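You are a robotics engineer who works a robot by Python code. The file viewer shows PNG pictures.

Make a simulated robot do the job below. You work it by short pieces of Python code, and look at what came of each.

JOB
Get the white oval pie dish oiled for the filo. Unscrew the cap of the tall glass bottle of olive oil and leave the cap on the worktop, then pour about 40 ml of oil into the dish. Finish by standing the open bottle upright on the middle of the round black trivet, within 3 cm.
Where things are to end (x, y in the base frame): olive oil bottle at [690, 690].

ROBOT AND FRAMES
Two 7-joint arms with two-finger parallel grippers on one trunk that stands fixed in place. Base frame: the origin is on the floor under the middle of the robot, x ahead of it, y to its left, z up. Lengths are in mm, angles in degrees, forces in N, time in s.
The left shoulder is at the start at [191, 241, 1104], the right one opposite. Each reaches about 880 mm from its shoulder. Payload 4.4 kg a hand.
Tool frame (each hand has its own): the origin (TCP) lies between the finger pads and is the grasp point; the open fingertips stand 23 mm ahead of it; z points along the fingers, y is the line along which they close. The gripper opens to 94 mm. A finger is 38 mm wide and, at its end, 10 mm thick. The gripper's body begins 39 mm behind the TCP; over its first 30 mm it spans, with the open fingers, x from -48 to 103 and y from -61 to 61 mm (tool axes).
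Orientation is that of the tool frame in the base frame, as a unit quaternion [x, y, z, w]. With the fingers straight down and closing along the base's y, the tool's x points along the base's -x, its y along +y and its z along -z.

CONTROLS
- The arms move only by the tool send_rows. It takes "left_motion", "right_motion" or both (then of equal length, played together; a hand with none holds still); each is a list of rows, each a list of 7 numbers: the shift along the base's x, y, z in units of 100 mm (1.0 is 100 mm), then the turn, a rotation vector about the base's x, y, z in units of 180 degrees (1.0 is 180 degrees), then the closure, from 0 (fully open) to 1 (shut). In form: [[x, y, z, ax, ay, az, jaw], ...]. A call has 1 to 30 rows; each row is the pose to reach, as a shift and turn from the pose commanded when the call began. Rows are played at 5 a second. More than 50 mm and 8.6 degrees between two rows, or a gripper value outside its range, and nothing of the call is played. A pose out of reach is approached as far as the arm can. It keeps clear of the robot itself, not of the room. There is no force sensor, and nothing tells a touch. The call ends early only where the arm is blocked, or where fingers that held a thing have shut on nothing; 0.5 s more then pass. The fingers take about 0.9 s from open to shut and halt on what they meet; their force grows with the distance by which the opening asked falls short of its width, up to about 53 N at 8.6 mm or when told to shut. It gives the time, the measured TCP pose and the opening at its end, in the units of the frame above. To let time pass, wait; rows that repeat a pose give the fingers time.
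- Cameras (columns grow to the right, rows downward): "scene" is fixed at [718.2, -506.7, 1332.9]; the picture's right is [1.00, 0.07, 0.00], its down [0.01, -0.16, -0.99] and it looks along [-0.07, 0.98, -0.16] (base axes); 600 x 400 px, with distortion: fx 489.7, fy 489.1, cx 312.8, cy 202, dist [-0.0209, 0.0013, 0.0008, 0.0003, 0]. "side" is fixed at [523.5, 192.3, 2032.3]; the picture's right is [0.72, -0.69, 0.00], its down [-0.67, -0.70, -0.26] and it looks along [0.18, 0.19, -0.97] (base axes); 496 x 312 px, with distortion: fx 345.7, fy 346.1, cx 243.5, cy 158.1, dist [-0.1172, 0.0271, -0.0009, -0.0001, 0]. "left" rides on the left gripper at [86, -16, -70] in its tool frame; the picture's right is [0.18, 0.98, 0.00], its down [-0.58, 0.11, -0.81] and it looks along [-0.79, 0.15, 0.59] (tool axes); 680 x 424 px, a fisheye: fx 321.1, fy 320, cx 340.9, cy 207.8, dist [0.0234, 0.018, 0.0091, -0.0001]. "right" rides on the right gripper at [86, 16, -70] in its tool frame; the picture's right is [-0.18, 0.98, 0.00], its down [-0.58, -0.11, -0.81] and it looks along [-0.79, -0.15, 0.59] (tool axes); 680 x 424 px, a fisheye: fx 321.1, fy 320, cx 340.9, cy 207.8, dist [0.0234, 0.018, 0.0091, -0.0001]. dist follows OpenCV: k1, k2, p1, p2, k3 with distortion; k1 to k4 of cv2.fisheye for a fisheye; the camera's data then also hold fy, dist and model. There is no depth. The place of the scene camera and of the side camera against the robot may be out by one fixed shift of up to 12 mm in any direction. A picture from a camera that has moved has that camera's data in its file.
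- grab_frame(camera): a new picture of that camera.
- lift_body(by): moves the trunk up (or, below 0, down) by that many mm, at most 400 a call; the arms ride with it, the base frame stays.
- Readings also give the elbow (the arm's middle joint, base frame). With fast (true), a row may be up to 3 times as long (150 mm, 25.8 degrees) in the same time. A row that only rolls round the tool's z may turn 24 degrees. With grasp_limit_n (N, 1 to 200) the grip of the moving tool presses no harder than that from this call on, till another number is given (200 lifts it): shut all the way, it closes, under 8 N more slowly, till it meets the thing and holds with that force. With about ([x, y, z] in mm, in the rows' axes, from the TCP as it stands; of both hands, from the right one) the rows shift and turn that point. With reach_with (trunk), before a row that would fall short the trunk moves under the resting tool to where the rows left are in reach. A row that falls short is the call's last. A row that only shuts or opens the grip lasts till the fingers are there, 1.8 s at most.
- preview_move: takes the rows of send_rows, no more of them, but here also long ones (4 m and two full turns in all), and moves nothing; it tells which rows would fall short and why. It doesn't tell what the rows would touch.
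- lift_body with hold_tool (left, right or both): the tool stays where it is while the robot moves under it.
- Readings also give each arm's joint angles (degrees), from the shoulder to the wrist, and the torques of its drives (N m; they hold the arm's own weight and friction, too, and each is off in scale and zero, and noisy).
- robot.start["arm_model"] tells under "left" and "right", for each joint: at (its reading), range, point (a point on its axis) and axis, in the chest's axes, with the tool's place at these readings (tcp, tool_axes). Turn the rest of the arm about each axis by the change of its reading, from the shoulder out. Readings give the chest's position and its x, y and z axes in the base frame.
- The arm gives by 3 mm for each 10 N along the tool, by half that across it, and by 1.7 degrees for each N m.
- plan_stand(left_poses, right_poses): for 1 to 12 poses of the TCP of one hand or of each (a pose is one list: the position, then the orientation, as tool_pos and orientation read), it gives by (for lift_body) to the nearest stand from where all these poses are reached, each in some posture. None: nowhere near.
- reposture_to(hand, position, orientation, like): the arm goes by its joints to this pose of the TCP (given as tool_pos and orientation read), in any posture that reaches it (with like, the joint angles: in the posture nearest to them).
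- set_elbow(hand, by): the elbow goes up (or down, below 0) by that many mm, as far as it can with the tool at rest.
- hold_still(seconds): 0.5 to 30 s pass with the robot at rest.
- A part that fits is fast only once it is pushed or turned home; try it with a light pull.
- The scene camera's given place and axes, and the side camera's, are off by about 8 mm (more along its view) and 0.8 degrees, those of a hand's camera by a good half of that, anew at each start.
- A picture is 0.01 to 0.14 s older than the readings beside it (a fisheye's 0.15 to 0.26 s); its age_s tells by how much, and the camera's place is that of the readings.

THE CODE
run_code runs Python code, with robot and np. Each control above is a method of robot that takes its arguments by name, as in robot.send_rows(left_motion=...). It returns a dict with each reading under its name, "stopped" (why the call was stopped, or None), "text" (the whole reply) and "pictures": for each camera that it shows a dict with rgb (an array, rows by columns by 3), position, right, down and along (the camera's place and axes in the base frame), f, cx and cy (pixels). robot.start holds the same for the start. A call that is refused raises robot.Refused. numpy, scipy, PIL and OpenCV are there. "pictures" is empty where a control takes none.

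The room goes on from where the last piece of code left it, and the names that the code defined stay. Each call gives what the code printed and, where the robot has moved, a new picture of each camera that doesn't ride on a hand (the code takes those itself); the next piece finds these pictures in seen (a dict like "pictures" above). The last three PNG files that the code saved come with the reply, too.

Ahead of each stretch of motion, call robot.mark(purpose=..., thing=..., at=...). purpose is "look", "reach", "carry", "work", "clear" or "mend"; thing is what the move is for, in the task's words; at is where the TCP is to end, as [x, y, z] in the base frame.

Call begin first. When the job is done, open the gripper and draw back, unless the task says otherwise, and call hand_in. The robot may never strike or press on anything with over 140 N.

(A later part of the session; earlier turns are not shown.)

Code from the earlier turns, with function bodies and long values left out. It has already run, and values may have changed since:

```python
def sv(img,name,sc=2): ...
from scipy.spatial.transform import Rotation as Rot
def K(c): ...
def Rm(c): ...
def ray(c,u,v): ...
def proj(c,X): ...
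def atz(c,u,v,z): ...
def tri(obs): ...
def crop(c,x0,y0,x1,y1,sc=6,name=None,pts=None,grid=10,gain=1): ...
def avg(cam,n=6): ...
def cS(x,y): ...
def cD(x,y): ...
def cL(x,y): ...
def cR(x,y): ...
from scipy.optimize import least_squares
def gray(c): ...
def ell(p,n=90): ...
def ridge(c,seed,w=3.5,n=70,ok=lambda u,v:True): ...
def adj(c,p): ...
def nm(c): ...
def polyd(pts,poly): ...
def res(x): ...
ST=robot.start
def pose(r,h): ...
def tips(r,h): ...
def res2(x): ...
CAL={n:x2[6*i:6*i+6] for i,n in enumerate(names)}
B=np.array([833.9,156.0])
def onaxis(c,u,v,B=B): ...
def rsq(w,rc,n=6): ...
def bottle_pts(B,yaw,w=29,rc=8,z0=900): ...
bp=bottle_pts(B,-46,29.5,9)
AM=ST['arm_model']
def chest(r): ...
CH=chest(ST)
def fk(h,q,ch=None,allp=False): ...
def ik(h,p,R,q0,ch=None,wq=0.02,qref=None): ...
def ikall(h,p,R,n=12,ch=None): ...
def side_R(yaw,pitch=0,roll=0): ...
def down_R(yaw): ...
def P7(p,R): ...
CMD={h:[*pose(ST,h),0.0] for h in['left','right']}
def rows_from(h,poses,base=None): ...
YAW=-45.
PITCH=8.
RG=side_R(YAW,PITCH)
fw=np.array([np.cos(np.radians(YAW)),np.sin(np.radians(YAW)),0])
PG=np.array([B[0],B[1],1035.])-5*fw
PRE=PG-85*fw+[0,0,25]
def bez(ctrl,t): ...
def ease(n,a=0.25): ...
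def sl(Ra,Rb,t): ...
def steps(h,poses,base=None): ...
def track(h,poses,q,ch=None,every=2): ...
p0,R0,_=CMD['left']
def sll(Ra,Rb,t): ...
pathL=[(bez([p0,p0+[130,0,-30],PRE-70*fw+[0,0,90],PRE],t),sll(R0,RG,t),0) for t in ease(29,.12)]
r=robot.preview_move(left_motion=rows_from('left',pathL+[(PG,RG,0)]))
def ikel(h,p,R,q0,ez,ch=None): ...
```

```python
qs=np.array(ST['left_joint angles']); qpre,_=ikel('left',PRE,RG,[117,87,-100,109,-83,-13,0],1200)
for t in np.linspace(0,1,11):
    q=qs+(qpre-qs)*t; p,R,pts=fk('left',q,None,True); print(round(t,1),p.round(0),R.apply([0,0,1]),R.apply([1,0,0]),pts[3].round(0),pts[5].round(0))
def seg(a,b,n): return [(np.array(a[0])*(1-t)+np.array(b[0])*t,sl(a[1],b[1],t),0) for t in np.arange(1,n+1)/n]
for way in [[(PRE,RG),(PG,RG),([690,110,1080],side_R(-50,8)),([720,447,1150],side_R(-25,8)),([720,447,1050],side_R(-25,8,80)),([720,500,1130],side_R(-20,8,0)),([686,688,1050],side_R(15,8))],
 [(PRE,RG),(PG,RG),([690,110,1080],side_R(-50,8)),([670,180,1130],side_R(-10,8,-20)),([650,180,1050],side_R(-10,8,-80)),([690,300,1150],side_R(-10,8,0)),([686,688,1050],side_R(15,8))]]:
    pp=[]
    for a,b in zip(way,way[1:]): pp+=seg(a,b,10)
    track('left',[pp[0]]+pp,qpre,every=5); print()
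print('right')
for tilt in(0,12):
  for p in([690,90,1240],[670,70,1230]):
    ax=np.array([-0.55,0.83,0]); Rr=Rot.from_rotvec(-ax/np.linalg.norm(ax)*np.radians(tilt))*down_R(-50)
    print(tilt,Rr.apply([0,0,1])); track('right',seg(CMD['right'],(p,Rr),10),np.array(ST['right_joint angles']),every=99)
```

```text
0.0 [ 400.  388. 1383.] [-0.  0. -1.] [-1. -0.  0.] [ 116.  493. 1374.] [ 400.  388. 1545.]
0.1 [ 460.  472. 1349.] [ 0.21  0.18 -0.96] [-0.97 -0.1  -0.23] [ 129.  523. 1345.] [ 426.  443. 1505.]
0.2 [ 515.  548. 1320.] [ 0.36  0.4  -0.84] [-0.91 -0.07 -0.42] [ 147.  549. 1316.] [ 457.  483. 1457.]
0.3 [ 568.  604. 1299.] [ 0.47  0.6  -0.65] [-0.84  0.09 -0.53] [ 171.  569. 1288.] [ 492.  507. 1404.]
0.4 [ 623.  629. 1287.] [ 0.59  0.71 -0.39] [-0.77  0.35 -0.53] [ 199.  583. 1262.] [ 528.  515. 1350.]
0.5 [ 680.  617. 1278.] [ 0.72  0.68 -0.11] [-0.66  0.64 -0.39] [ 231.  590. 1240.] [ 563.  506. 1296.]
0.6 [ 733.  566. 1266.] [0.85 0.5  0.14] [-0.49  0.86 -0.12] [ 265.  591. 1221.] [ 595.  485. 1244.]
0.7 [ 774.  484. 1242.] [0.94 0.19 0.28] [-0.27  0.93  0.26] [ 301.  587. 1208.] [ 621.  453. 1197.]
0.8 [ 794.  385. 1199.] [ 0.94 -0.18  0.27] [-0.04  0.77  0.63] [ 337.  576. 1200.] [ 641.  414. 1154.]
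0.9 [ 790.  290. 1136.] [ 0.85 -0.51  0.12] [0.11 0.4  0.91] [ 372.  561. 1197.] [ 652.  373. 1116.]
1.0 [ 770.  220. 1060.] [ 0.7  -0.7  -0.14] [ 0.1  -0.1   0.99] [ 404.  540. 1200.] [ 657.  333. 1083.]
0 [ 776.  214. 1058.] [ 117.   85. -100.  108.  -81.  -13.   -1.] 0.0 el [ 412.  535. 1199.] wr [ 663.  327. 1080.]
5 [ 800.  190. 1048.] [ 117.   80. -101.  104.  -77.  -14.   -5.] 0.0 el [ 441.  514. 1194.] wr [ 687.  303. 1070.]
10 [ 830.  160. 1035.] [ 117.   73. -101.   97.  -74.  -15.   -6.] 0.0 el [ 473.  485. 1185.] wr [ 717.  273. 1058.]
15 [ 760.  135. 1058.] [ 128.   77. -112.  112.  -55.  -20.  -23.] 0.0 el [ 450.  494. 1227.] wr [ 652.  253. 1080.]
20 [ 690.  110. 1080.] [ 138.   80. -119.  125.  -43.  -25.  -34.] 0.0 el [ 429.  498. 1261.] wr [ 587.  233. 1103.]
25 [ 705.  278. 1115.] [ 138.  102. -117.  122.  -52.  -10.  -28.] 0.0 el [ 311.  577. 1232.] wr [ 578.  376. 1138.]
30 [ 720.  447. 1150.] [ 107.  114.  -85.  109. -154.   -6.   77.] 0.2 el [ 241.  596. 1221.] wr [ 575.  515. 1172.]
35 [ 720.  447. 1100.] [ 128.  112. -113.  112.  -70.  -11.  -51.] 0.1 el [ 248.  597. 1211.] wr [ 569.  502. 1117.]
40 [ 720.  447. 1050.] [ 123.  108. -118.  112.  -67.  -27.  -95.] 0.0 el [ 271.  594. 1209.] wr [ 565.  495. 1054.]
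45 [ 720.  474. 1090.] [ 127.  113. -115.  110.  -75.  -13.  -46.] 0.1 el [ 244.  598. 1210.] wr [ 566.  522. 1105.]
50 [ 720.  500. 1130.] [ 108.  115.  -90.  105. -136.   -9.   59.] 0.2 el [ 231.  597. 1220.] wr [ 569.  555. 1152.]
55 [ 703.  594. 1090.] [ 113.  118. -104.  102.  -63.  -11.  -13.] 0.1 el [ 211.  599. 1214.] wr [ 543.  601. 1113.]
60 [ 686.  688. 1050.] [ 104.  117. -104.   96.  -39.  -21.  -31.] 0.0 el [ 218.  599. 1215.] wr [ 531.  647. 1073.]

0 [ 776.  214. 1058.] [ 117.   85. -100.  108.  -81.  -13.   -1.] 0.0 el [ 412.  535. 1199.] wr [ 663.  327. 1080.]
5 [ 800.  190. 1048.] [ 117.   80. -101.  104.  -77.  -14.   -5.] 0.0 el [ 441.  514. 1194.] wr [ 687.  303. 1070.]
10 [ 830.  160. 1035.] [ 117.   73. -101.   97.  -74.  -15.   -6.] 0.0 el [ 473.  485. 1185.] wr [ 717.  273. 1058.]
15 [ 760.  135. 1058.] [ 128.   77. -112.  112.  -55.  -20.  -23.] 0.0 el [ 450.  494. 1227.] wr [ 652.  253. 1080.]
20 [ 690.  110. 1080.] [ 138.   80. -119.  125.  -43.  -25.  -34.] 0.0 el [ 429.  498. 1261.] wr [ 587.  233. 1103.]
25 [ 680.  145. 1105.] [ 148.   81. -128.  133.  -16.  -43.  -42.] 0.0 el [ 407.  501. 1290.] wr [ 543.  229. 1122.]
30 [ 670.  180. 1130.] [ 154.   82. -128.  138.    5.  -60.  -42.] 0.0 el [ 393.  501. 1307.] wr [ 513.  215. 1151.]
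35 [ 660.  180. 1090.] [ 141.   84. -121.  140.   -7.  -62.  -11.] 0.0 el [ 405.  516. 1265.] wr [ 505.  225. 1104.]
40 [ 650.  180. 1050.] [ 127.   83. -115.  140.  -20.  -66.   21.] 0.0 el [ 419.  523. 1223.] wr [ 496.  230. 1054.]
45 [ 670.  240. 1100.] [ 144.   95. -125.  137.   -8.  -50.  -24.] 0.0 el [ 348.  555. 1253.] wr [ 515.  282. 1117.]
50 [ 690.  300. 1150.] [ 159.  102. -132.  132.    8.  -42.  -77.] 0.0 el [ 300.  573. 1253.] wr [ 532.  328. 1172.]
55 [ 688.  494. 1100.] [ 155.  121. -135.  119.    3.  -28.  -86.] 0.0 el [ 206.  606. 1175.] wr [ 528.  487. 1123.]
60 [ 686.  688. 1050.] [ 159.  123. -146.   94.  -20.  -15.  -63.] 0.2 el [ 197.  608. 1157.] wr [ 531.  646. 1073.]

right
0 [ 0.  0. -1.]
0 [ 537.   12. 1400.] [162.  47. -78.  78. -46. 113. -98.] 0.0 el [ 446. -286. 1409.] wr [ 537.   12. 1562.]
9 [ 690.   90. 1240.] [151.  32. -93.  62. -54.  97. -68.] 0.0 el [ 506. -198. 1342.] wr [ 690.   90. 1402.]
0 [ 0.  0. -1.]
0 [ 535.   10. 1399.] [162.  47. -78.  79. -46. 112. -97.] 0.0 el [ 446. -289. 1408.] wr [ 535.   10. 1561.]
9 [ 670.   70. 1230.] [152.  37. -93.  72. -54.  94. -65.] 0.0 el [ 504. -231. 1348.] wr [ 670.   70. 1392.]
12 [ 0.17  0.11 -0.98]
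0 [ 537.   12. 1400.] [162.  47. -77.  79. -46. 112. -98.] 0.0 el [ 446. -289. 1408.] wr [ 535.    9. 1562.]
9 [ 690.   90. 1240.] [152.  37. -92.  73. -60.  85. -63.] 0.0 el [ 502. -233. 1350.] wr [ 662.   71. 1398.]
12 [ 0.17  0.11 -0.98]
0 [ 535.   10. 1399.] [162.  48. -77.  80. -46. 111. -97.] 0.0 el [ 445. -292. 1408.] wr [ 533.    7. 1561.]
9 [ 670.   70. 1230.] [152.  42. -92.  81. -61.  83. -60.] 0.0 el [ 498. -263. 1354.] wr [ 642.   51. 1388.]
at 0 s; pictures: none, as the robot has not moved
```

```python
def dev(qe):
    Ps=np.array([fk('left',qs+(qe-qs)*t)[0] for t in np.linspace(0,1,41)]); d=Ps[-1]-Ps[0]; d/=np.linalg.norm(d)
    E=Ps-Ps[0]; return np.linalg.norm(E-np.outer(E@d,d),axis=1).max().round(0), np.linalg.norm(np.diff(Ps,axis=0),axis=1).sum().round(0), Ps[:,2].min().round(0)
for i in(8,12,16,20,24):
    p,R,_=pathL[i]
    for ez in(1200,1280):
        q,e=ikel('left',p,R,[117,87,-100,125,147-i*8,-115+i*3.5,-10],ez); print(i,p.round(0),q.round(0),round(e,1),dev(q))
for p,R in[([680,310,1150],side_R(-45,8)),([680,310,1150],side_R(-45,25)),([660,300,1180],side_R(-45,35)),([700,290,1120],side_R(-45,15))]:
    for ez in(1150,1220,1280):
        for q0 in([117,87,-100,125,-70,-15,0],[117,87,-100,125,80,-15,-150],[117,87,-100,125,110,15,150]):
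            q,e=ikel('left',np.array(p,float),R,q0,ez); print(p,q.round(0),round(e,1),dev(q))
```

```text
8 [ 522.  361. 1320.] [ 170.  101.  -95.  124.   90. -115.   -3.] 14.2 (np.float64(121.0), np.float64(321.0), np.float64(1270.0))
8 [ 522.  361. 1320.] [ 170.  100.  -95.  123.   90. -115.   -3.] 13.9 (np.float64(121.0), np.float64(323.0), np.float64(1270.0))
12 [ 590.  334. 1266.] [ 101.   91.  -28.  131.   61. -113.  -28.] 0.0 (np.float64(99.0), np.float64(323.0), np.float64(1255.0))
12 [ 590.  334. 1266.] [161. 100. -99. 133.  66. -98. -20.] 0.0 (np.float64(140.0), np.float64(400.0), np.float64(1231.0))
16 [ 654.  301. 1205.] [ 99.  96. -48. 136.  38. -81. -41.] 0.0 (np.float64(137.0), np.float64(449.0), np.float64(1202.0))
16 [ 654.  301. 1205.] [ 163.   98. -121.  136.   35.  -72.  -29.] 0.0 (np.float64(183.0), np.float64(534.0), np.float64(1179.0))
20 [ 710.  267. 1144.] [107.  96. -75. 131.  10. -50. -48.] 0.0 (np.float64(200.0), np.float64(609.0), np.float64(1144.0))
20 [ 710.  267. 1144.] [ 156.   93. -132.  130.    0.  -49.  -29.] 0.0 (np.float64(236.0), np.float64(680.0), np.float64(1144.0))
24 [ 752.  236. 1089.] [114.  91. -94. 118. -26. -23. -40.] 0.0 (np.float64(271.0), np.float64(776.0), np.float64(1089.0))
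24 [ 752.  236. 1089.] [ 148.   84. -137.  118.  -44.  -32.  -13.] 0.0 (np.float64(300.0), np.float64(843.0), np.float64(1089.0))
[680, 310, 1150] [  54.  108.  -26.  118. -164.  -10.   87.] 4.0 (np.float64(263.0), np.float64(798.0), np.float64(1148.0))
[680, 310, 1150] [ 36.  99.  -1. 117. -44.  14. -37.] 0.0 (np.float64(204.0), np.float64(598.0), np.float64(1150.0))
[680, 310, 1150] [ 36.  99.  -1. 117. 136. -14. 143.] 0.0 (np.float64(16.0), np.float64(377.0), np.float64(1150.0))
[680, 310, 1150] [ 128.  109. -102.  120. -163.  -10.   84.] 0.0 (np.float64(299.0), np.float64(847.0), np.float64(1150.0))
[680, 310, 1150] [ 128.  109. -102.  120.   17.   10.  -96.] 0.0 (np.float64(221.0), np.float64(619.0), np.float64(1150.0))
[680, 310, 1150] [ 40. 105.  -8. 117. 164. -10. 118.] 2.2 (np.float64(30.0), np.float64(381.0), np.float64(1151.0))
[680, 310, 1150] [ 170.  108. -146.  118. -156.  -11.   76.] 2.7 (np.float64(332.0), np.float64(891.0), np.float64(1150.0))
[680, 310, 1150] [ 170.  108. -146.  118.   24.   11. -104.] 2.7 (np.float64(238.0), np.float64(665.0), np.float64(1150.0))
[680, 310, 1150] [ 42. 106. -11. 118. 164. -10. 119.] 5.8 (np.float64(28.0), np.float64(379.0), np.float64(1152.0))
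[680, 310, 1150] [ 50.  97.  -7. 115. -68.  36. -11.] 0.0 (np.float64(228.0), np.float64(665.0), np.float64(1150.0))
[680, 310, 1150] [  51.   92.   -3.  120.   93.  -41. -172.] 33.7 (np.float64(56.0), np.float64(397.0), np.float64(1150.0))
[680, 310, 1150] [ 50.  97.  -7. 115. 112. -36. 169.] 0.0 (np.float64(39.0), np.float64(384.0), np.float64(1150.0))
[680, 310, 1150] [108. 108. -73. 117. -53.  25. -23.] 0.0 (np.float64(250.0), np.float64(686.0), np.float64(1150.0))
[680, 310, 1150] [  56.  100.  -13.  120.   97.  -32. -172.] 35.8 (np.float64(62.0), np.float64(403.0), np.float64(1149.0))
[680, 310, 1150] [108. 108. -73. 117. 127. -25. 157.] 0.0 (np.float64(77.0), np.float64(413.0), np.float64(1150.0))
[680, 310, 1150] [ 170.  106. -139.  116.  -49.   22.  -29.] 1.7 (np.float64(285.0), np.float64(761.0), np.float64(1150.0))
[680, 310, 1150] [ 113.  107.  -78.  123.   98.  -22. -172.] 39.4 (np.float64(111.0), np.float64(456.0), np.float64(1147.0))
[680, 310, 1150] [ 170.  106. -139.  116.  131.  -22.  151.] 1.7 (np.float64(115.0), np.float64(460.0), np.float64(1150.0))
[660, 300, 1180] [ 61.  95.  -7. 115. -73.  54.  -2.] 0.0 (np.float64(231.0), np.float64(686.0), np.float64(1180.0))
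[660, 300, 1180] [  61.   87.   -1.  118.   97.  -63. -172.] 21.5 (np.float64(56.0), np.float64(365.0), np.float64(1182.0))
[660, 300, 1180] [ 68. 103. -20. 115. 116. -47. 172.] 6.6 (np.float64(50.0), np.float64(361.0), np.float64(1179.0))
[660, 300, 1180] [ 99. 106. -54. 117. -62.  42.  -8.] 0.0 (np.float64(241.0), np.float64(681.0), np.float64(1180.0))
[660, 300, 1180] [  64.   95.   -9.  118.  100.  -55. -172.] 25.5 (np.float64(58.0), np.float64(368.0), np.float64(1181.0))
[660, 300, 1180] [ 99. 106. -54. 117. 118. -42. 172.] 0.0 (np.float64(76.0), np.float64(384.0), np.float64(1180.0))
[660, 300, 1180] [ 170.  106. -130.  117.  -61.   38.  -12.] 1.3 (np.float64(278.0), np.float64(753.0), np.float64(1180.0))
[660, 300, 1180] [  72.  100.  -20.  119.  103.  -49. -172.] 29.7 (np.float64(65.0), np.float64(375.0), np.float64(1180.0))
[660, 300, 1180] [ 170.  106. -130.  117.  119.  -38.  168.] 1.3 (np.float64(124.0), np.float64(450.0), np.float64(1180.0))
[700, 290, 1120] [ 59.  97. -24. 116. -64.  17. -19.] 0.0 (np.float64(237.0), np.float64(680.0), np.float64(1120.0))
[700, 290, 1120] [  61.   97.  -26.  120.   90.  -15. -172.] 23.4 (np.float64(87.0), np.float64(463.0), np.float64(1118.0))
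[700, 290, 1120] [ 59.  97. -24. 116. 116. -17. 161.] 0.0 (np.float64(56.0), np.float64(432.0), np.float64(1120.0))
[700, 290, 1120] [122. 104. -97. 118. -19.   8. -60.] 0.0 (np.float64(254.0), np.float64(700.0), np.float64(1120.0))
[700, 290, 1120] [ 106.  104.  -79.  121.   93.   -5. -172.] 23.9 (np.float64(126.0), np.float64(507.0), np.float64(1117.0))
[700, 290, 1120] [122. 104. -97. 118. 161.  -8. 119.] 0.0 (np.float64(63.0), np.float64(437.0), np.float64(1120.0))
[700, 290, 1120] [ 166.  100. -147.  117.   34.   10. -112.] 0.6 (np.float64(226.0), np.float64(673.0), np.float64(1120.0))
[700, 290, 1120] [ 166.  100. -147.  117.   34.   10. -112.] 0.6 (np.float64(226.0), np.float64(673.0), np.float64(1120.0))
[700, 290, 1120] [ 136.  104. -111.  118.  164.   -8.  116.] 3.7 (np.float64(69.0), np.float64(442.0), np.float64(1122.0))
at 0 s; pictures: none, as the robot has not moved
```

```python
p,R,_=pathL[14]
for ez in(1200,1240):
    qm,e=ikel('left',p,R,[115,97,-55,134,50,-95,-33],ez); print(qm.round(0),e,dev(qm))
    track('left',pathL[15:]+[(PG,RG,0)],qm,every=3)
for t in np.linspace(0,1,6):
    q=qs+(qm-qs)*t; p_,R_,pts=fk('left',q,None,True); print(round(t,1),p_.round(0),pts[3].round(0),pts[5].round(0))
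```

```text
[ 99.  94. -37. 135.  50. -97. -36.] 4.3508596850327195e-05 (np.float64(114.0), np.float64(381.0), np.float64(1228.0))
0 [ 639.  309. 1220.] [ 96.  95. -39. 135.  44. -90. -39.] 0.0 el [ 348.  573. 1194.] wr [ 491.  265. 1269.]
3 [ 683.  283. 1174.] [ 88.  94. -45. 134.  25. -67. -50.] 0.0 el [ 348.  577. 1173.] wr [ 523.  279. 1199.]
6 [ 722.  258. 1130.] [ 83.  92. -50. 128.  10. -44. -61.] 0.0 el [ 357.  576. 1149.] wr [ 565.  299. 1141.]
9 [ 752.  236. 1089.] [ 83.  88. -55. 118.  -0. -20. -73.] 0.0 el [ 375.  569. 1130.] wr [ 614.  320. 1101.]
12 [ 769.  221. 1062.] [ 88.  85. -64. 110.  -6.  -2. -82.] 0.0 el [ 394.  558. 1130.] wr [ 653.  332. 1084.]
14 [ 830.  160. 1035.] [ 96.  72. -71.  97.  -7.  -3. -84.] 0.0 el [ 463.  504. 1108.] wr [ 717.  273. 1058.]
[124.  99. -66. 136.  52. -91. -31.] 2.451080335768317e-05 (np.float64(134.0), np.float64(413.0), np.float64(1222.0))
0 [ 639.  309. 1220.] [121.  99. -68. 136.  45. -84. -34.] 0.0 el [ 328.  570. 1234.] wr [ 491.  265. 1269.]
3 [ 683.  283. 1174.] [113.  98. -74. 135.  23. -64. -43.] 0.0 el [ 338.  572. 1216.] wr [ 523.  279. 1199.]
6 [ 722.  258. 1130.] [107.  95. -78. 128.   3. -43. -49.] 0.0 el [ 355.  569. 1196.] wr [ 565.  299. 1141.]
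9 [ 752.  236. 1089.] [100.  91. -77. 118. -17. -21. -52.] 0.0 el [ 377.  563. 1172.] wr [ 614.  320. 1101.]
12 [ 769.  221. 1062.] [ 91.  86. -67. 110. -31.  -3. -56.] 0.0 el [ 394.  557. 1138.] wr [ 653.  332. 1084.]
14 [ 830.  160. 1035.] [ 97.  72. -74.  97. -32.  -3. -58.] 0.0 el [ 464.  503. 1115.] wr [ 717.  273. 1058.]
0.0 [ 400.  388. 1383.] [ 116.  493. 1374.] [ 400.  388. 1545.]
0.2 [ 436.  450. 1322.] [ 130.  540. 1324.] [ 419.  430. 1482.]
0.4 [ 486.  474. 1267.] [ 164.  573. 1280.] [ 449.  432. 1419.]
0.6 [ 543.  458. 1232.] [ 213.  589. 1248.] [ 477.  396. 1366.]
0.8 [ 594.  404. 1223.] [ 270.  587. 1234.] [ 490.  335. 1326.]
1.0 [ 623.  317. 1236.] [ 326.  569. 1240.] [ 482.  264. 1294.]
at 0 s; pictures: none, as the robot has not moved
```

```python
LAST=ST
def show(r,h=('left','right')):
    print('t',r.get('t'),'stopped',r.get('stopped'))
    for k in h: print(k,r[k+'_tool_pos'],r[k+'_orientation'],'open',r[k+'_opening'],'q',r[k+'_joint angles'],'el',r[k+'_elbow'],'tq',r[k+'_joint torques'])
    print('chest',r['chest position'],[ (k,v) for k,v in r.items() if k not in ST and k!='pictures'])
robot.mark(purpose='reach',thing='olive oil bottle',at=[float(v) for v in PG])
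p,R,_=pathL[14]
r=robot.reposture_to(hand='left',position=[float(v) for v in p],orientation=[float(v) for v in R.as_quat()],like=[float(v) for v in qm]); LAST=r
CMD['left']=[p,R,0.]
show(r)
print(robot.preview_move(left_motion=rows_from('left',pathL[15:]+[(PG,RG,0)]))['text'])
```

```text
t 3.3 stopped None
left [623.6, 317.7, 1236.0] [0.599, 0.567, 0.521, 0.218] open 94.0 q [122.7, 99.2, -64.2, 135.5, 51.9, -91.2, -31.0] el [327.5, 567.9, 1236.8] tq [11.92, 1.34, 7.0, -3.46, -0.87, 0.24, -0.12]
right [519.7, 3.2, 1418.2] [0.0, 1.0, 0.0, 0.0] open 94.1 q [163.2, 47.4, -75.6, 77.7, -44.9, 115.3, -101.3] el [440.9, -291.2, 1412.3] tq [18.28, 2.45, 4.92, -6.29, 0.22, 0.04, 0.42]
chest [151.5, 0.3, 1110.6] []
every row is in reach
at 3 s; pictures: scene, side
```

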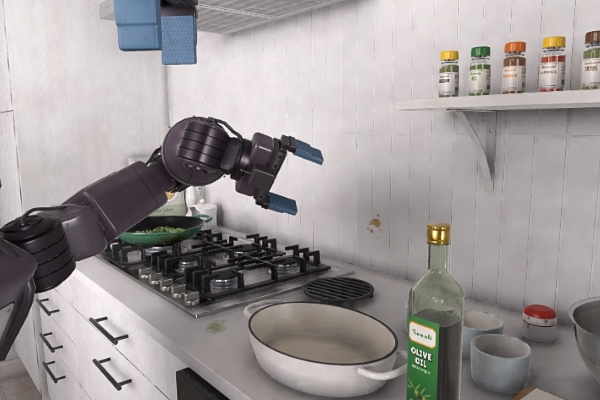

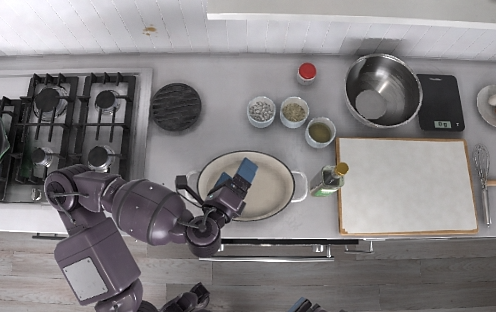

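```python
def shot(cam,n=4): return adj(avg(cam,n),CAL[cam])
s1=shot('scene');d1=shot('side');l1=shot('left')
_,_,pts=fk('left',LAST['left_joint angles'],chest(LAST),True); print(pts)
crop(s1,0,90,340,310,4,'a.png',pts=proj(s1,np.vstack([pts,tips(LAST,'left'),l1['position']])),grid=20,gain=1.3)
crop(d1,30,140,280,312,6,'b.png',pts=proj(d1,np.vstack([pts,tips(LAST,'left'),l1['position']])),grid=20,gain=1.3)
sv(l1['rgb'],'c.png',1.5)
```

```text
[[ 169.24  171.1  1101.3 ]
 [ 200.44  235.16 1121.24]
 [ 231.05  338.93 1151.41]
 [ 328.26  569.37 1235.92]
 [ 394.33  479.93 1265.35]
 [ 482.81  264.1  1293.87]
 [ 530.75  282.34 1274.  ]]
at 3 s; pictures: a.png, b.png, c.png
```

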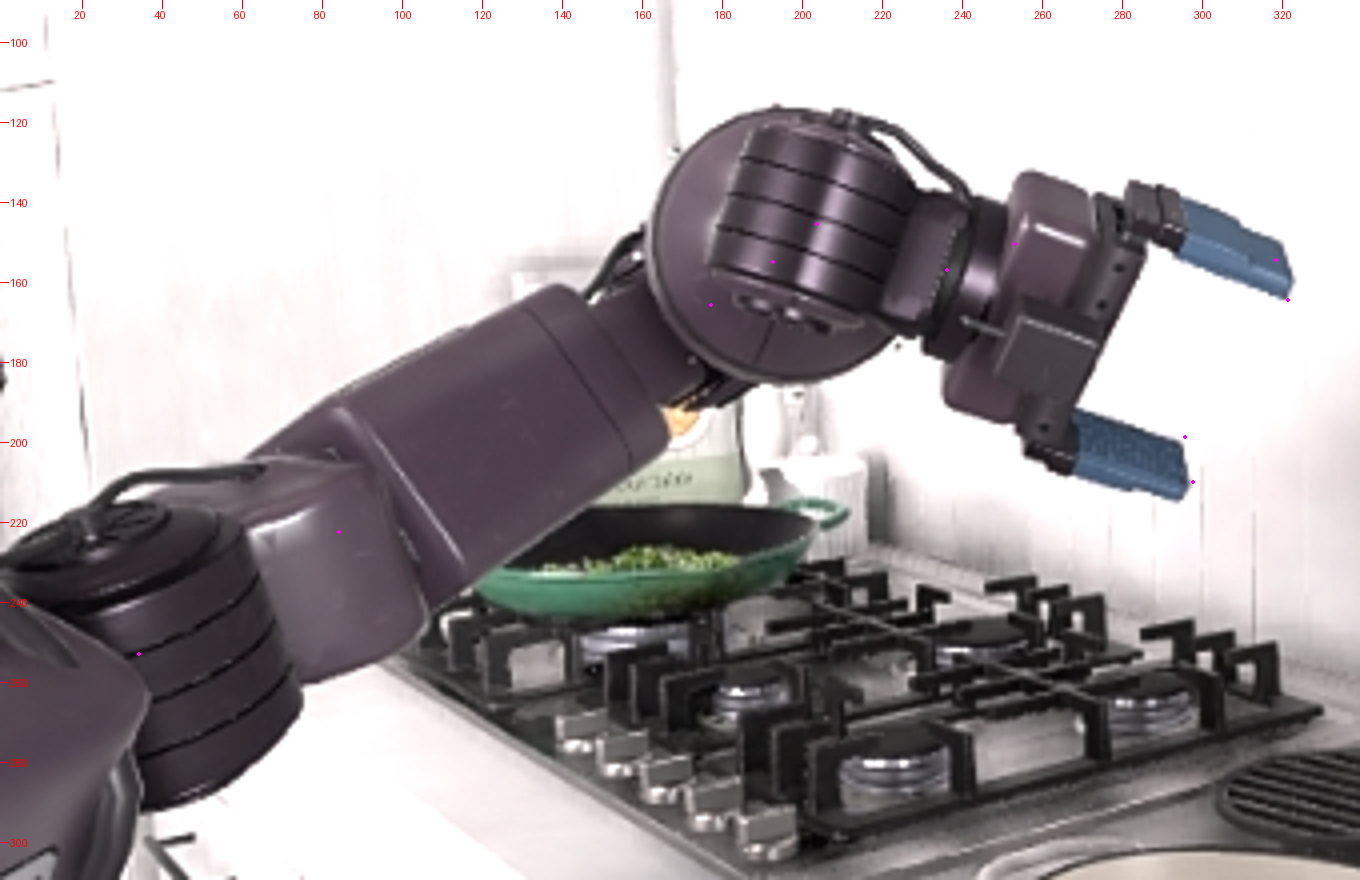

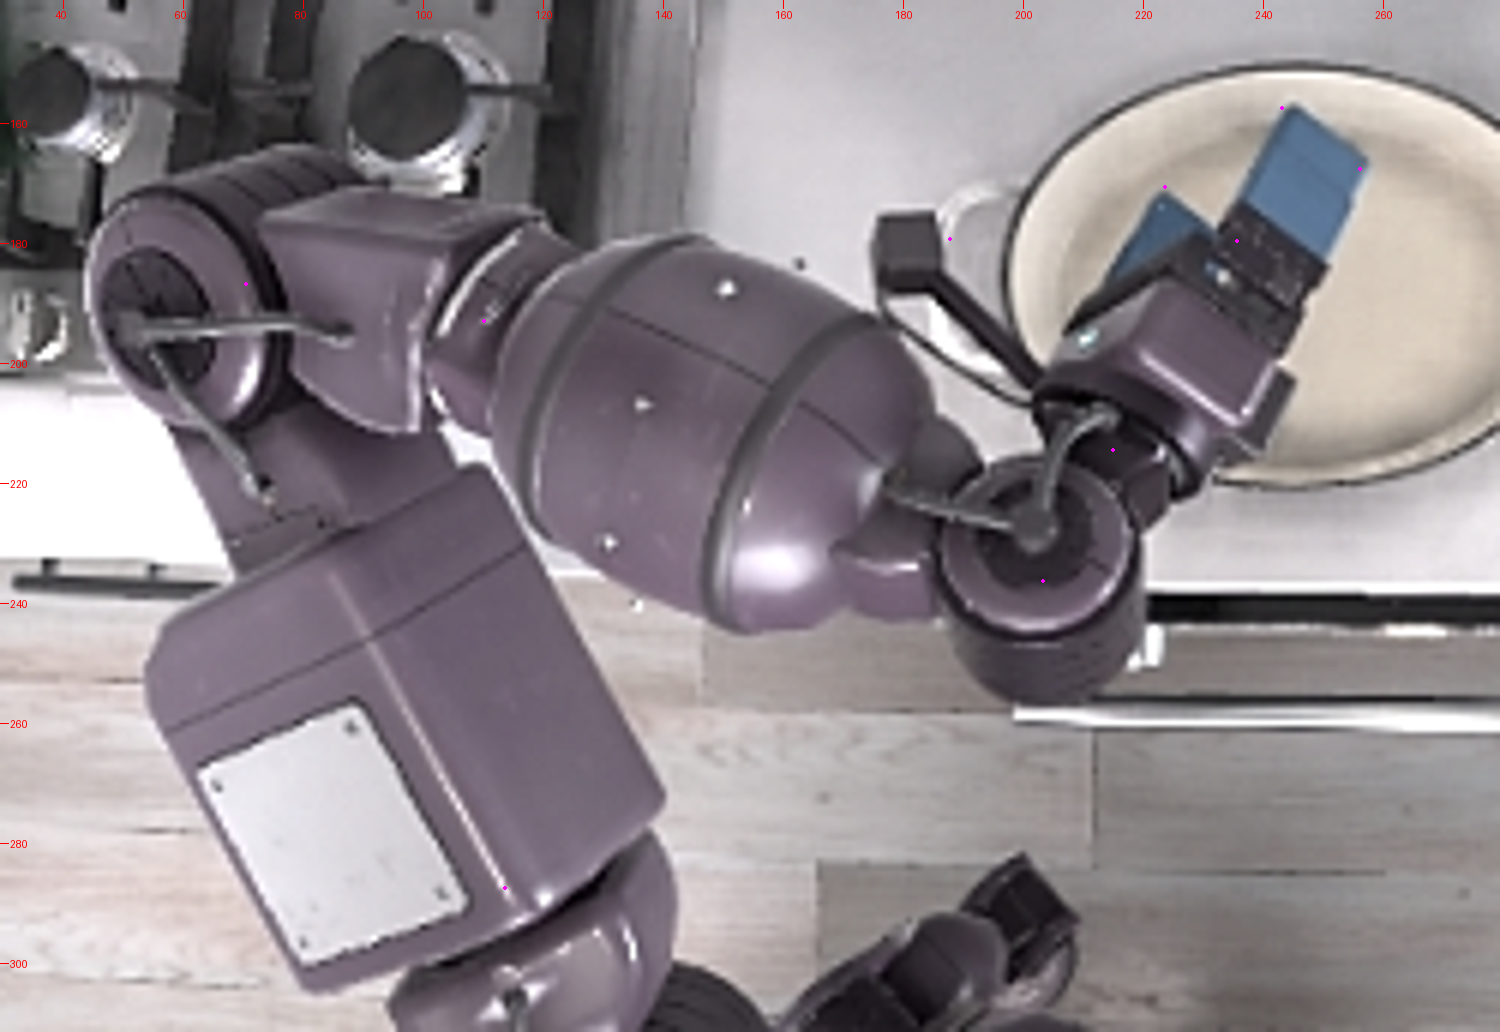

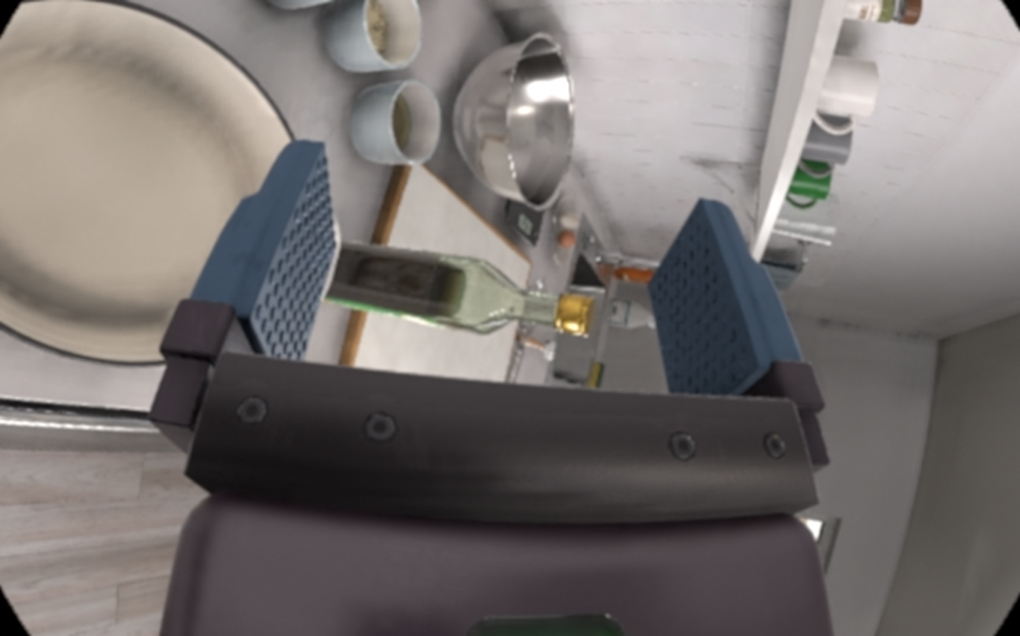

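```python
crop(l1,200,140,420,250,6,'a.png',pts=proj(l1,bp))
def go(left=None,right=None,**kw):
    global LAST
    a={}
    if left is not None: a['left_motion']=rows_from('left',left)
    if right is not None: a['right_motion']=rows_from('right',right)
    r=robot.send_rows(**a,**kw); LAST=r
    for h,pp in(('left',left),('right',right)):
        if pp is not None:
            CMD[h]=[np.array(pp[-1][0],float),pp[-1][1],pp[-1][2]]
            p,R=pose(r,h); print(h,'err',(p-CMD[h][0]).round(1),np.degrees((R*CMD[h][1].inv()).as_rotvec()).round(2))
    return r
def pv(left=None,right=None):
    a={}
    if left is not None: a['left_motion']=rows_from('left',left)
    if right is not None: a['right_motion']=rows_from('right',right)
    return robot.preview_move(**a)['text']
t14=ease(29,.12)[14]
pp=[(bez([p0,p0+[130,0,-30],PRE-70*fw+[0,0,90],PRE],t),sll(R0,RG,t),0) for t in t14+(1-t14)*ease(16,.18)]
print(steps('left',pp))
r=go(left=pp); show(r,['left'])
l2=shot('left'); crop(l2,140,0,540,300,3,'b.png',pts=proj(l2,bp),grid=20)
```

```text
(np.float64(21.4), np.float64(7.6))
left err [-1.1 -1.1  0.5] [ 0.23 -0.11 -0.11]
t 7.0 stopped None
left [769.2, 218.5, 1060.5] [0.697, -0.291, 0.606, 0.25] open 94.0 q [89.9, 85.4, -65.9, 109.0, -32.4, -0.9, -56.3] el [396.6, 556.2, 1135.0] tq [17.78, 9.26, 9.39, -0.37, 0.17, -0.68, -0.11]
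chest [150.8, 0.2, 1111.5] [("left joints allow a turn about the tool's z of", [170.0, -360.0])]
at 7 s; pictures: scene, side, a.png, b.png
```

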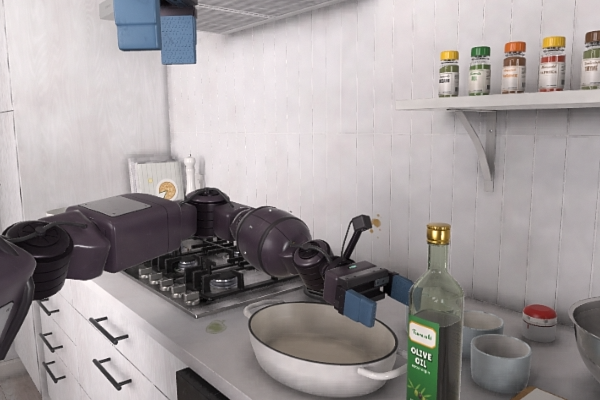

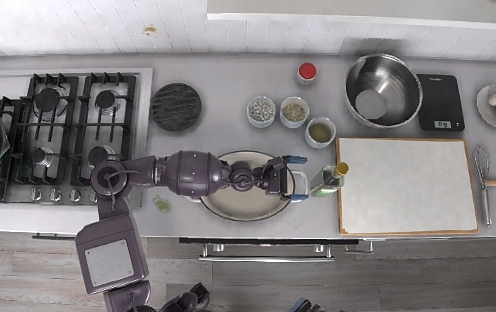

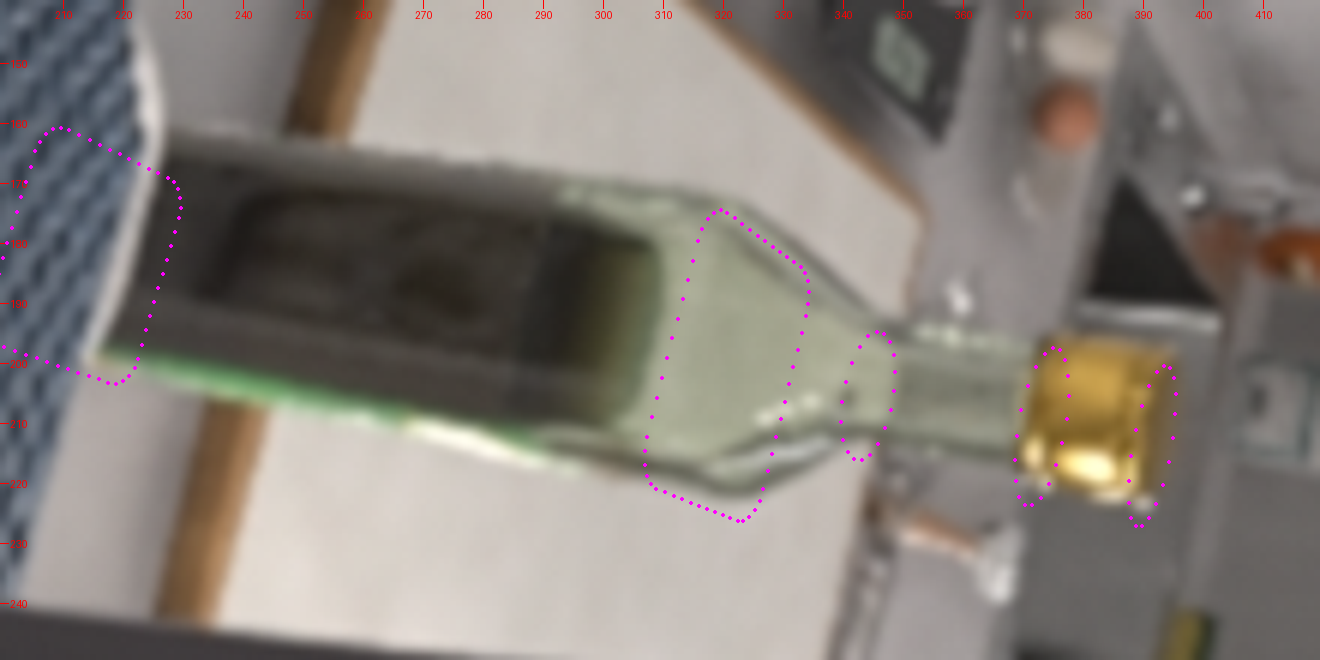

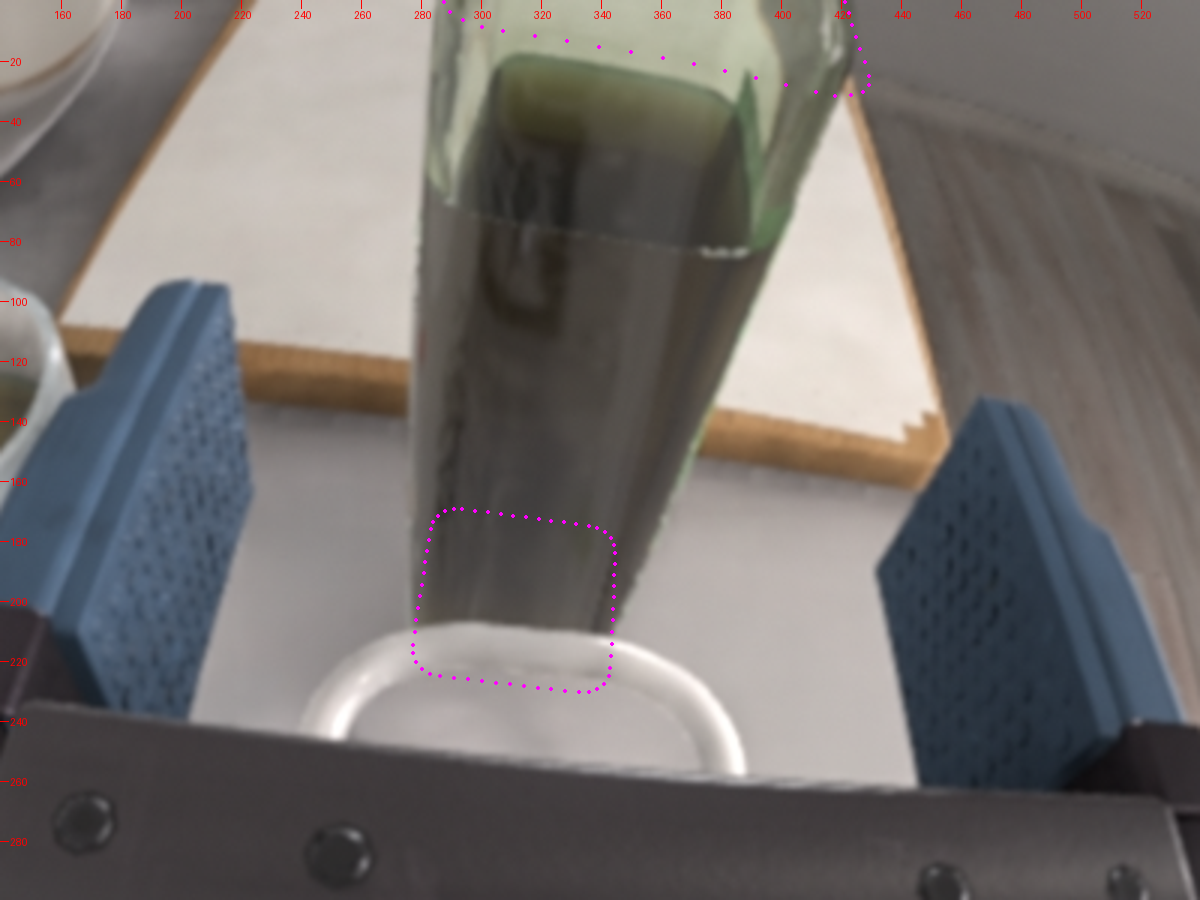

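```python
crop(l2,265,0,435,110,8,'a.png',gain=1.3)
def pl(c,u,v,p,n):
    o,d=ray(c,u,v); return o+d*((np.array(p)-o)@n)/(d@n)
lf=np.array([-fw[1],fw[0],0]); B3=np.r_[B,0]
for u,v in[(293,68.3),(385,83.3),(312,17.3),(378,30.5),(302,30),(291,60),(386,42),(390,72)]:
    X=atz(l2,u,v,1060)-B3; print((u,v),round(X@fw,1),round(X@lf,1))
for u,v in[(282.5,10),(280,60),(276,130),(276.5,200),(420,30),(398,80),(370,150),(346,205)]:
    X=pl(l2,u,v,B3-21*fw,fw)-B3; print('edge',(u,v),round(X@lf,1),round(X[2]))
a=atz(l2,180,127.5,901);b=atz(l2,440,162,901); print(np.degrees(np.arctan2(*(b-a)[1::-1])))
```

```text
(293, 68.3) -19.7 24.7
(385, 83.3) -20.4 -20.3
(312, 17.3) 33.0 20.2
(378, 30.5) 30.5 -19.6
(302, 30) 16.6 24.3
(291, 60) -13.2 26.5
(386, 42) 18.8 -23.7
(390, 72) -10.2 -23.7
edge (282.5, 10) 31.3 1091
edge (280, 60) 31.0 1065
edge (276, 130) 31.5 1015
edge (276.5, 200) 30.3 930
edge (420, 30) -26.3 1093
edge (398, 80) -25.7 1064
edge (370, 150) -26.3 1007
edge (346, 205) -25.5 934
-135.81034781352938
at 7 s; pictures: a.png
```

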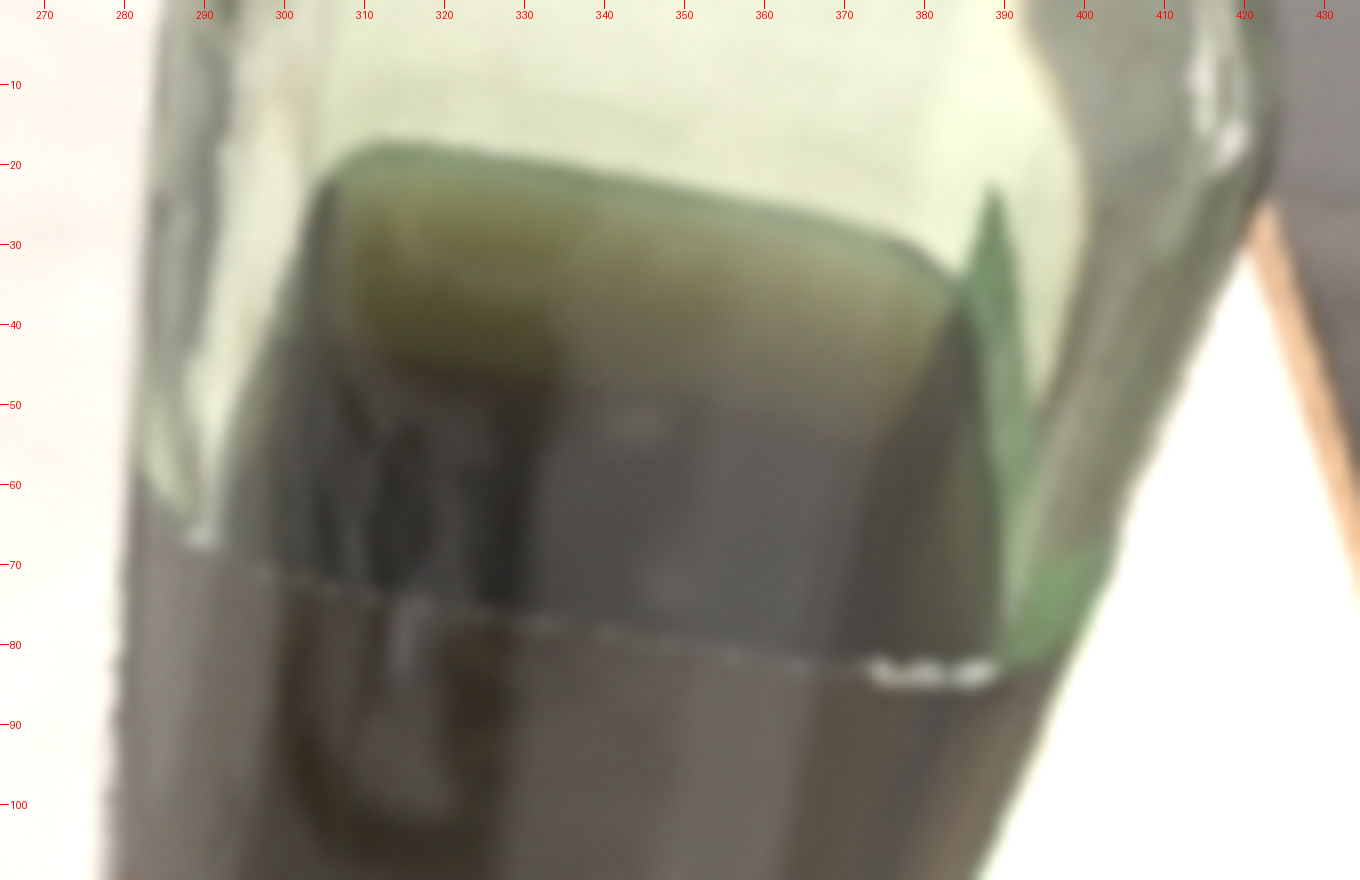

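```python
B=np.array([833.9,156.0])+2.5*lf[:2]+0.7*fw[:2]; B3=np.r_[B,0]
PG=np.array([B[0],B[1],1035.])-5*fw
pp=[(PRE+(PG-PRE)*t,RG,0 if t<.9 else .15) for t in ease(7,.3)]+[(PG,RG,1.0)]
robot.mark(purpose='reach',thing='olive oil bottle',at=[float(v) for v in PG])
r=go(left=pp); show(r,['left']); RGRASP=r
l3=shot('left',6); s3=shot('scene',6); d3=shot('side')
sv(l3['rgb'],'a.png',2)
crop(s3,340,210,510,400,6,'b.png')
```

```text
left err [-1.6 -0.6  1. ] [-0.08  0.2  -0.16]
t 9.8 stopped None
left [831.0, 160.2, 1036.0] [0.698, -0.289, 0.605, 0.253] open 61.7 q [97.2, 72.3, -73.1, 96.7, -32.6, -2.1, -57.1] el [463.9, 501.9, 1113.8] tq [19.83, 8.92, 8.23, -0.97, 0.13, -0.75, -0.22]
chest [149.0, -0.3, 1111.6] [("left joints allow a turn about the tool's z of", [170.0, -360.0])]
at 10 s; pictures: scene, side, a.png, b.png
```

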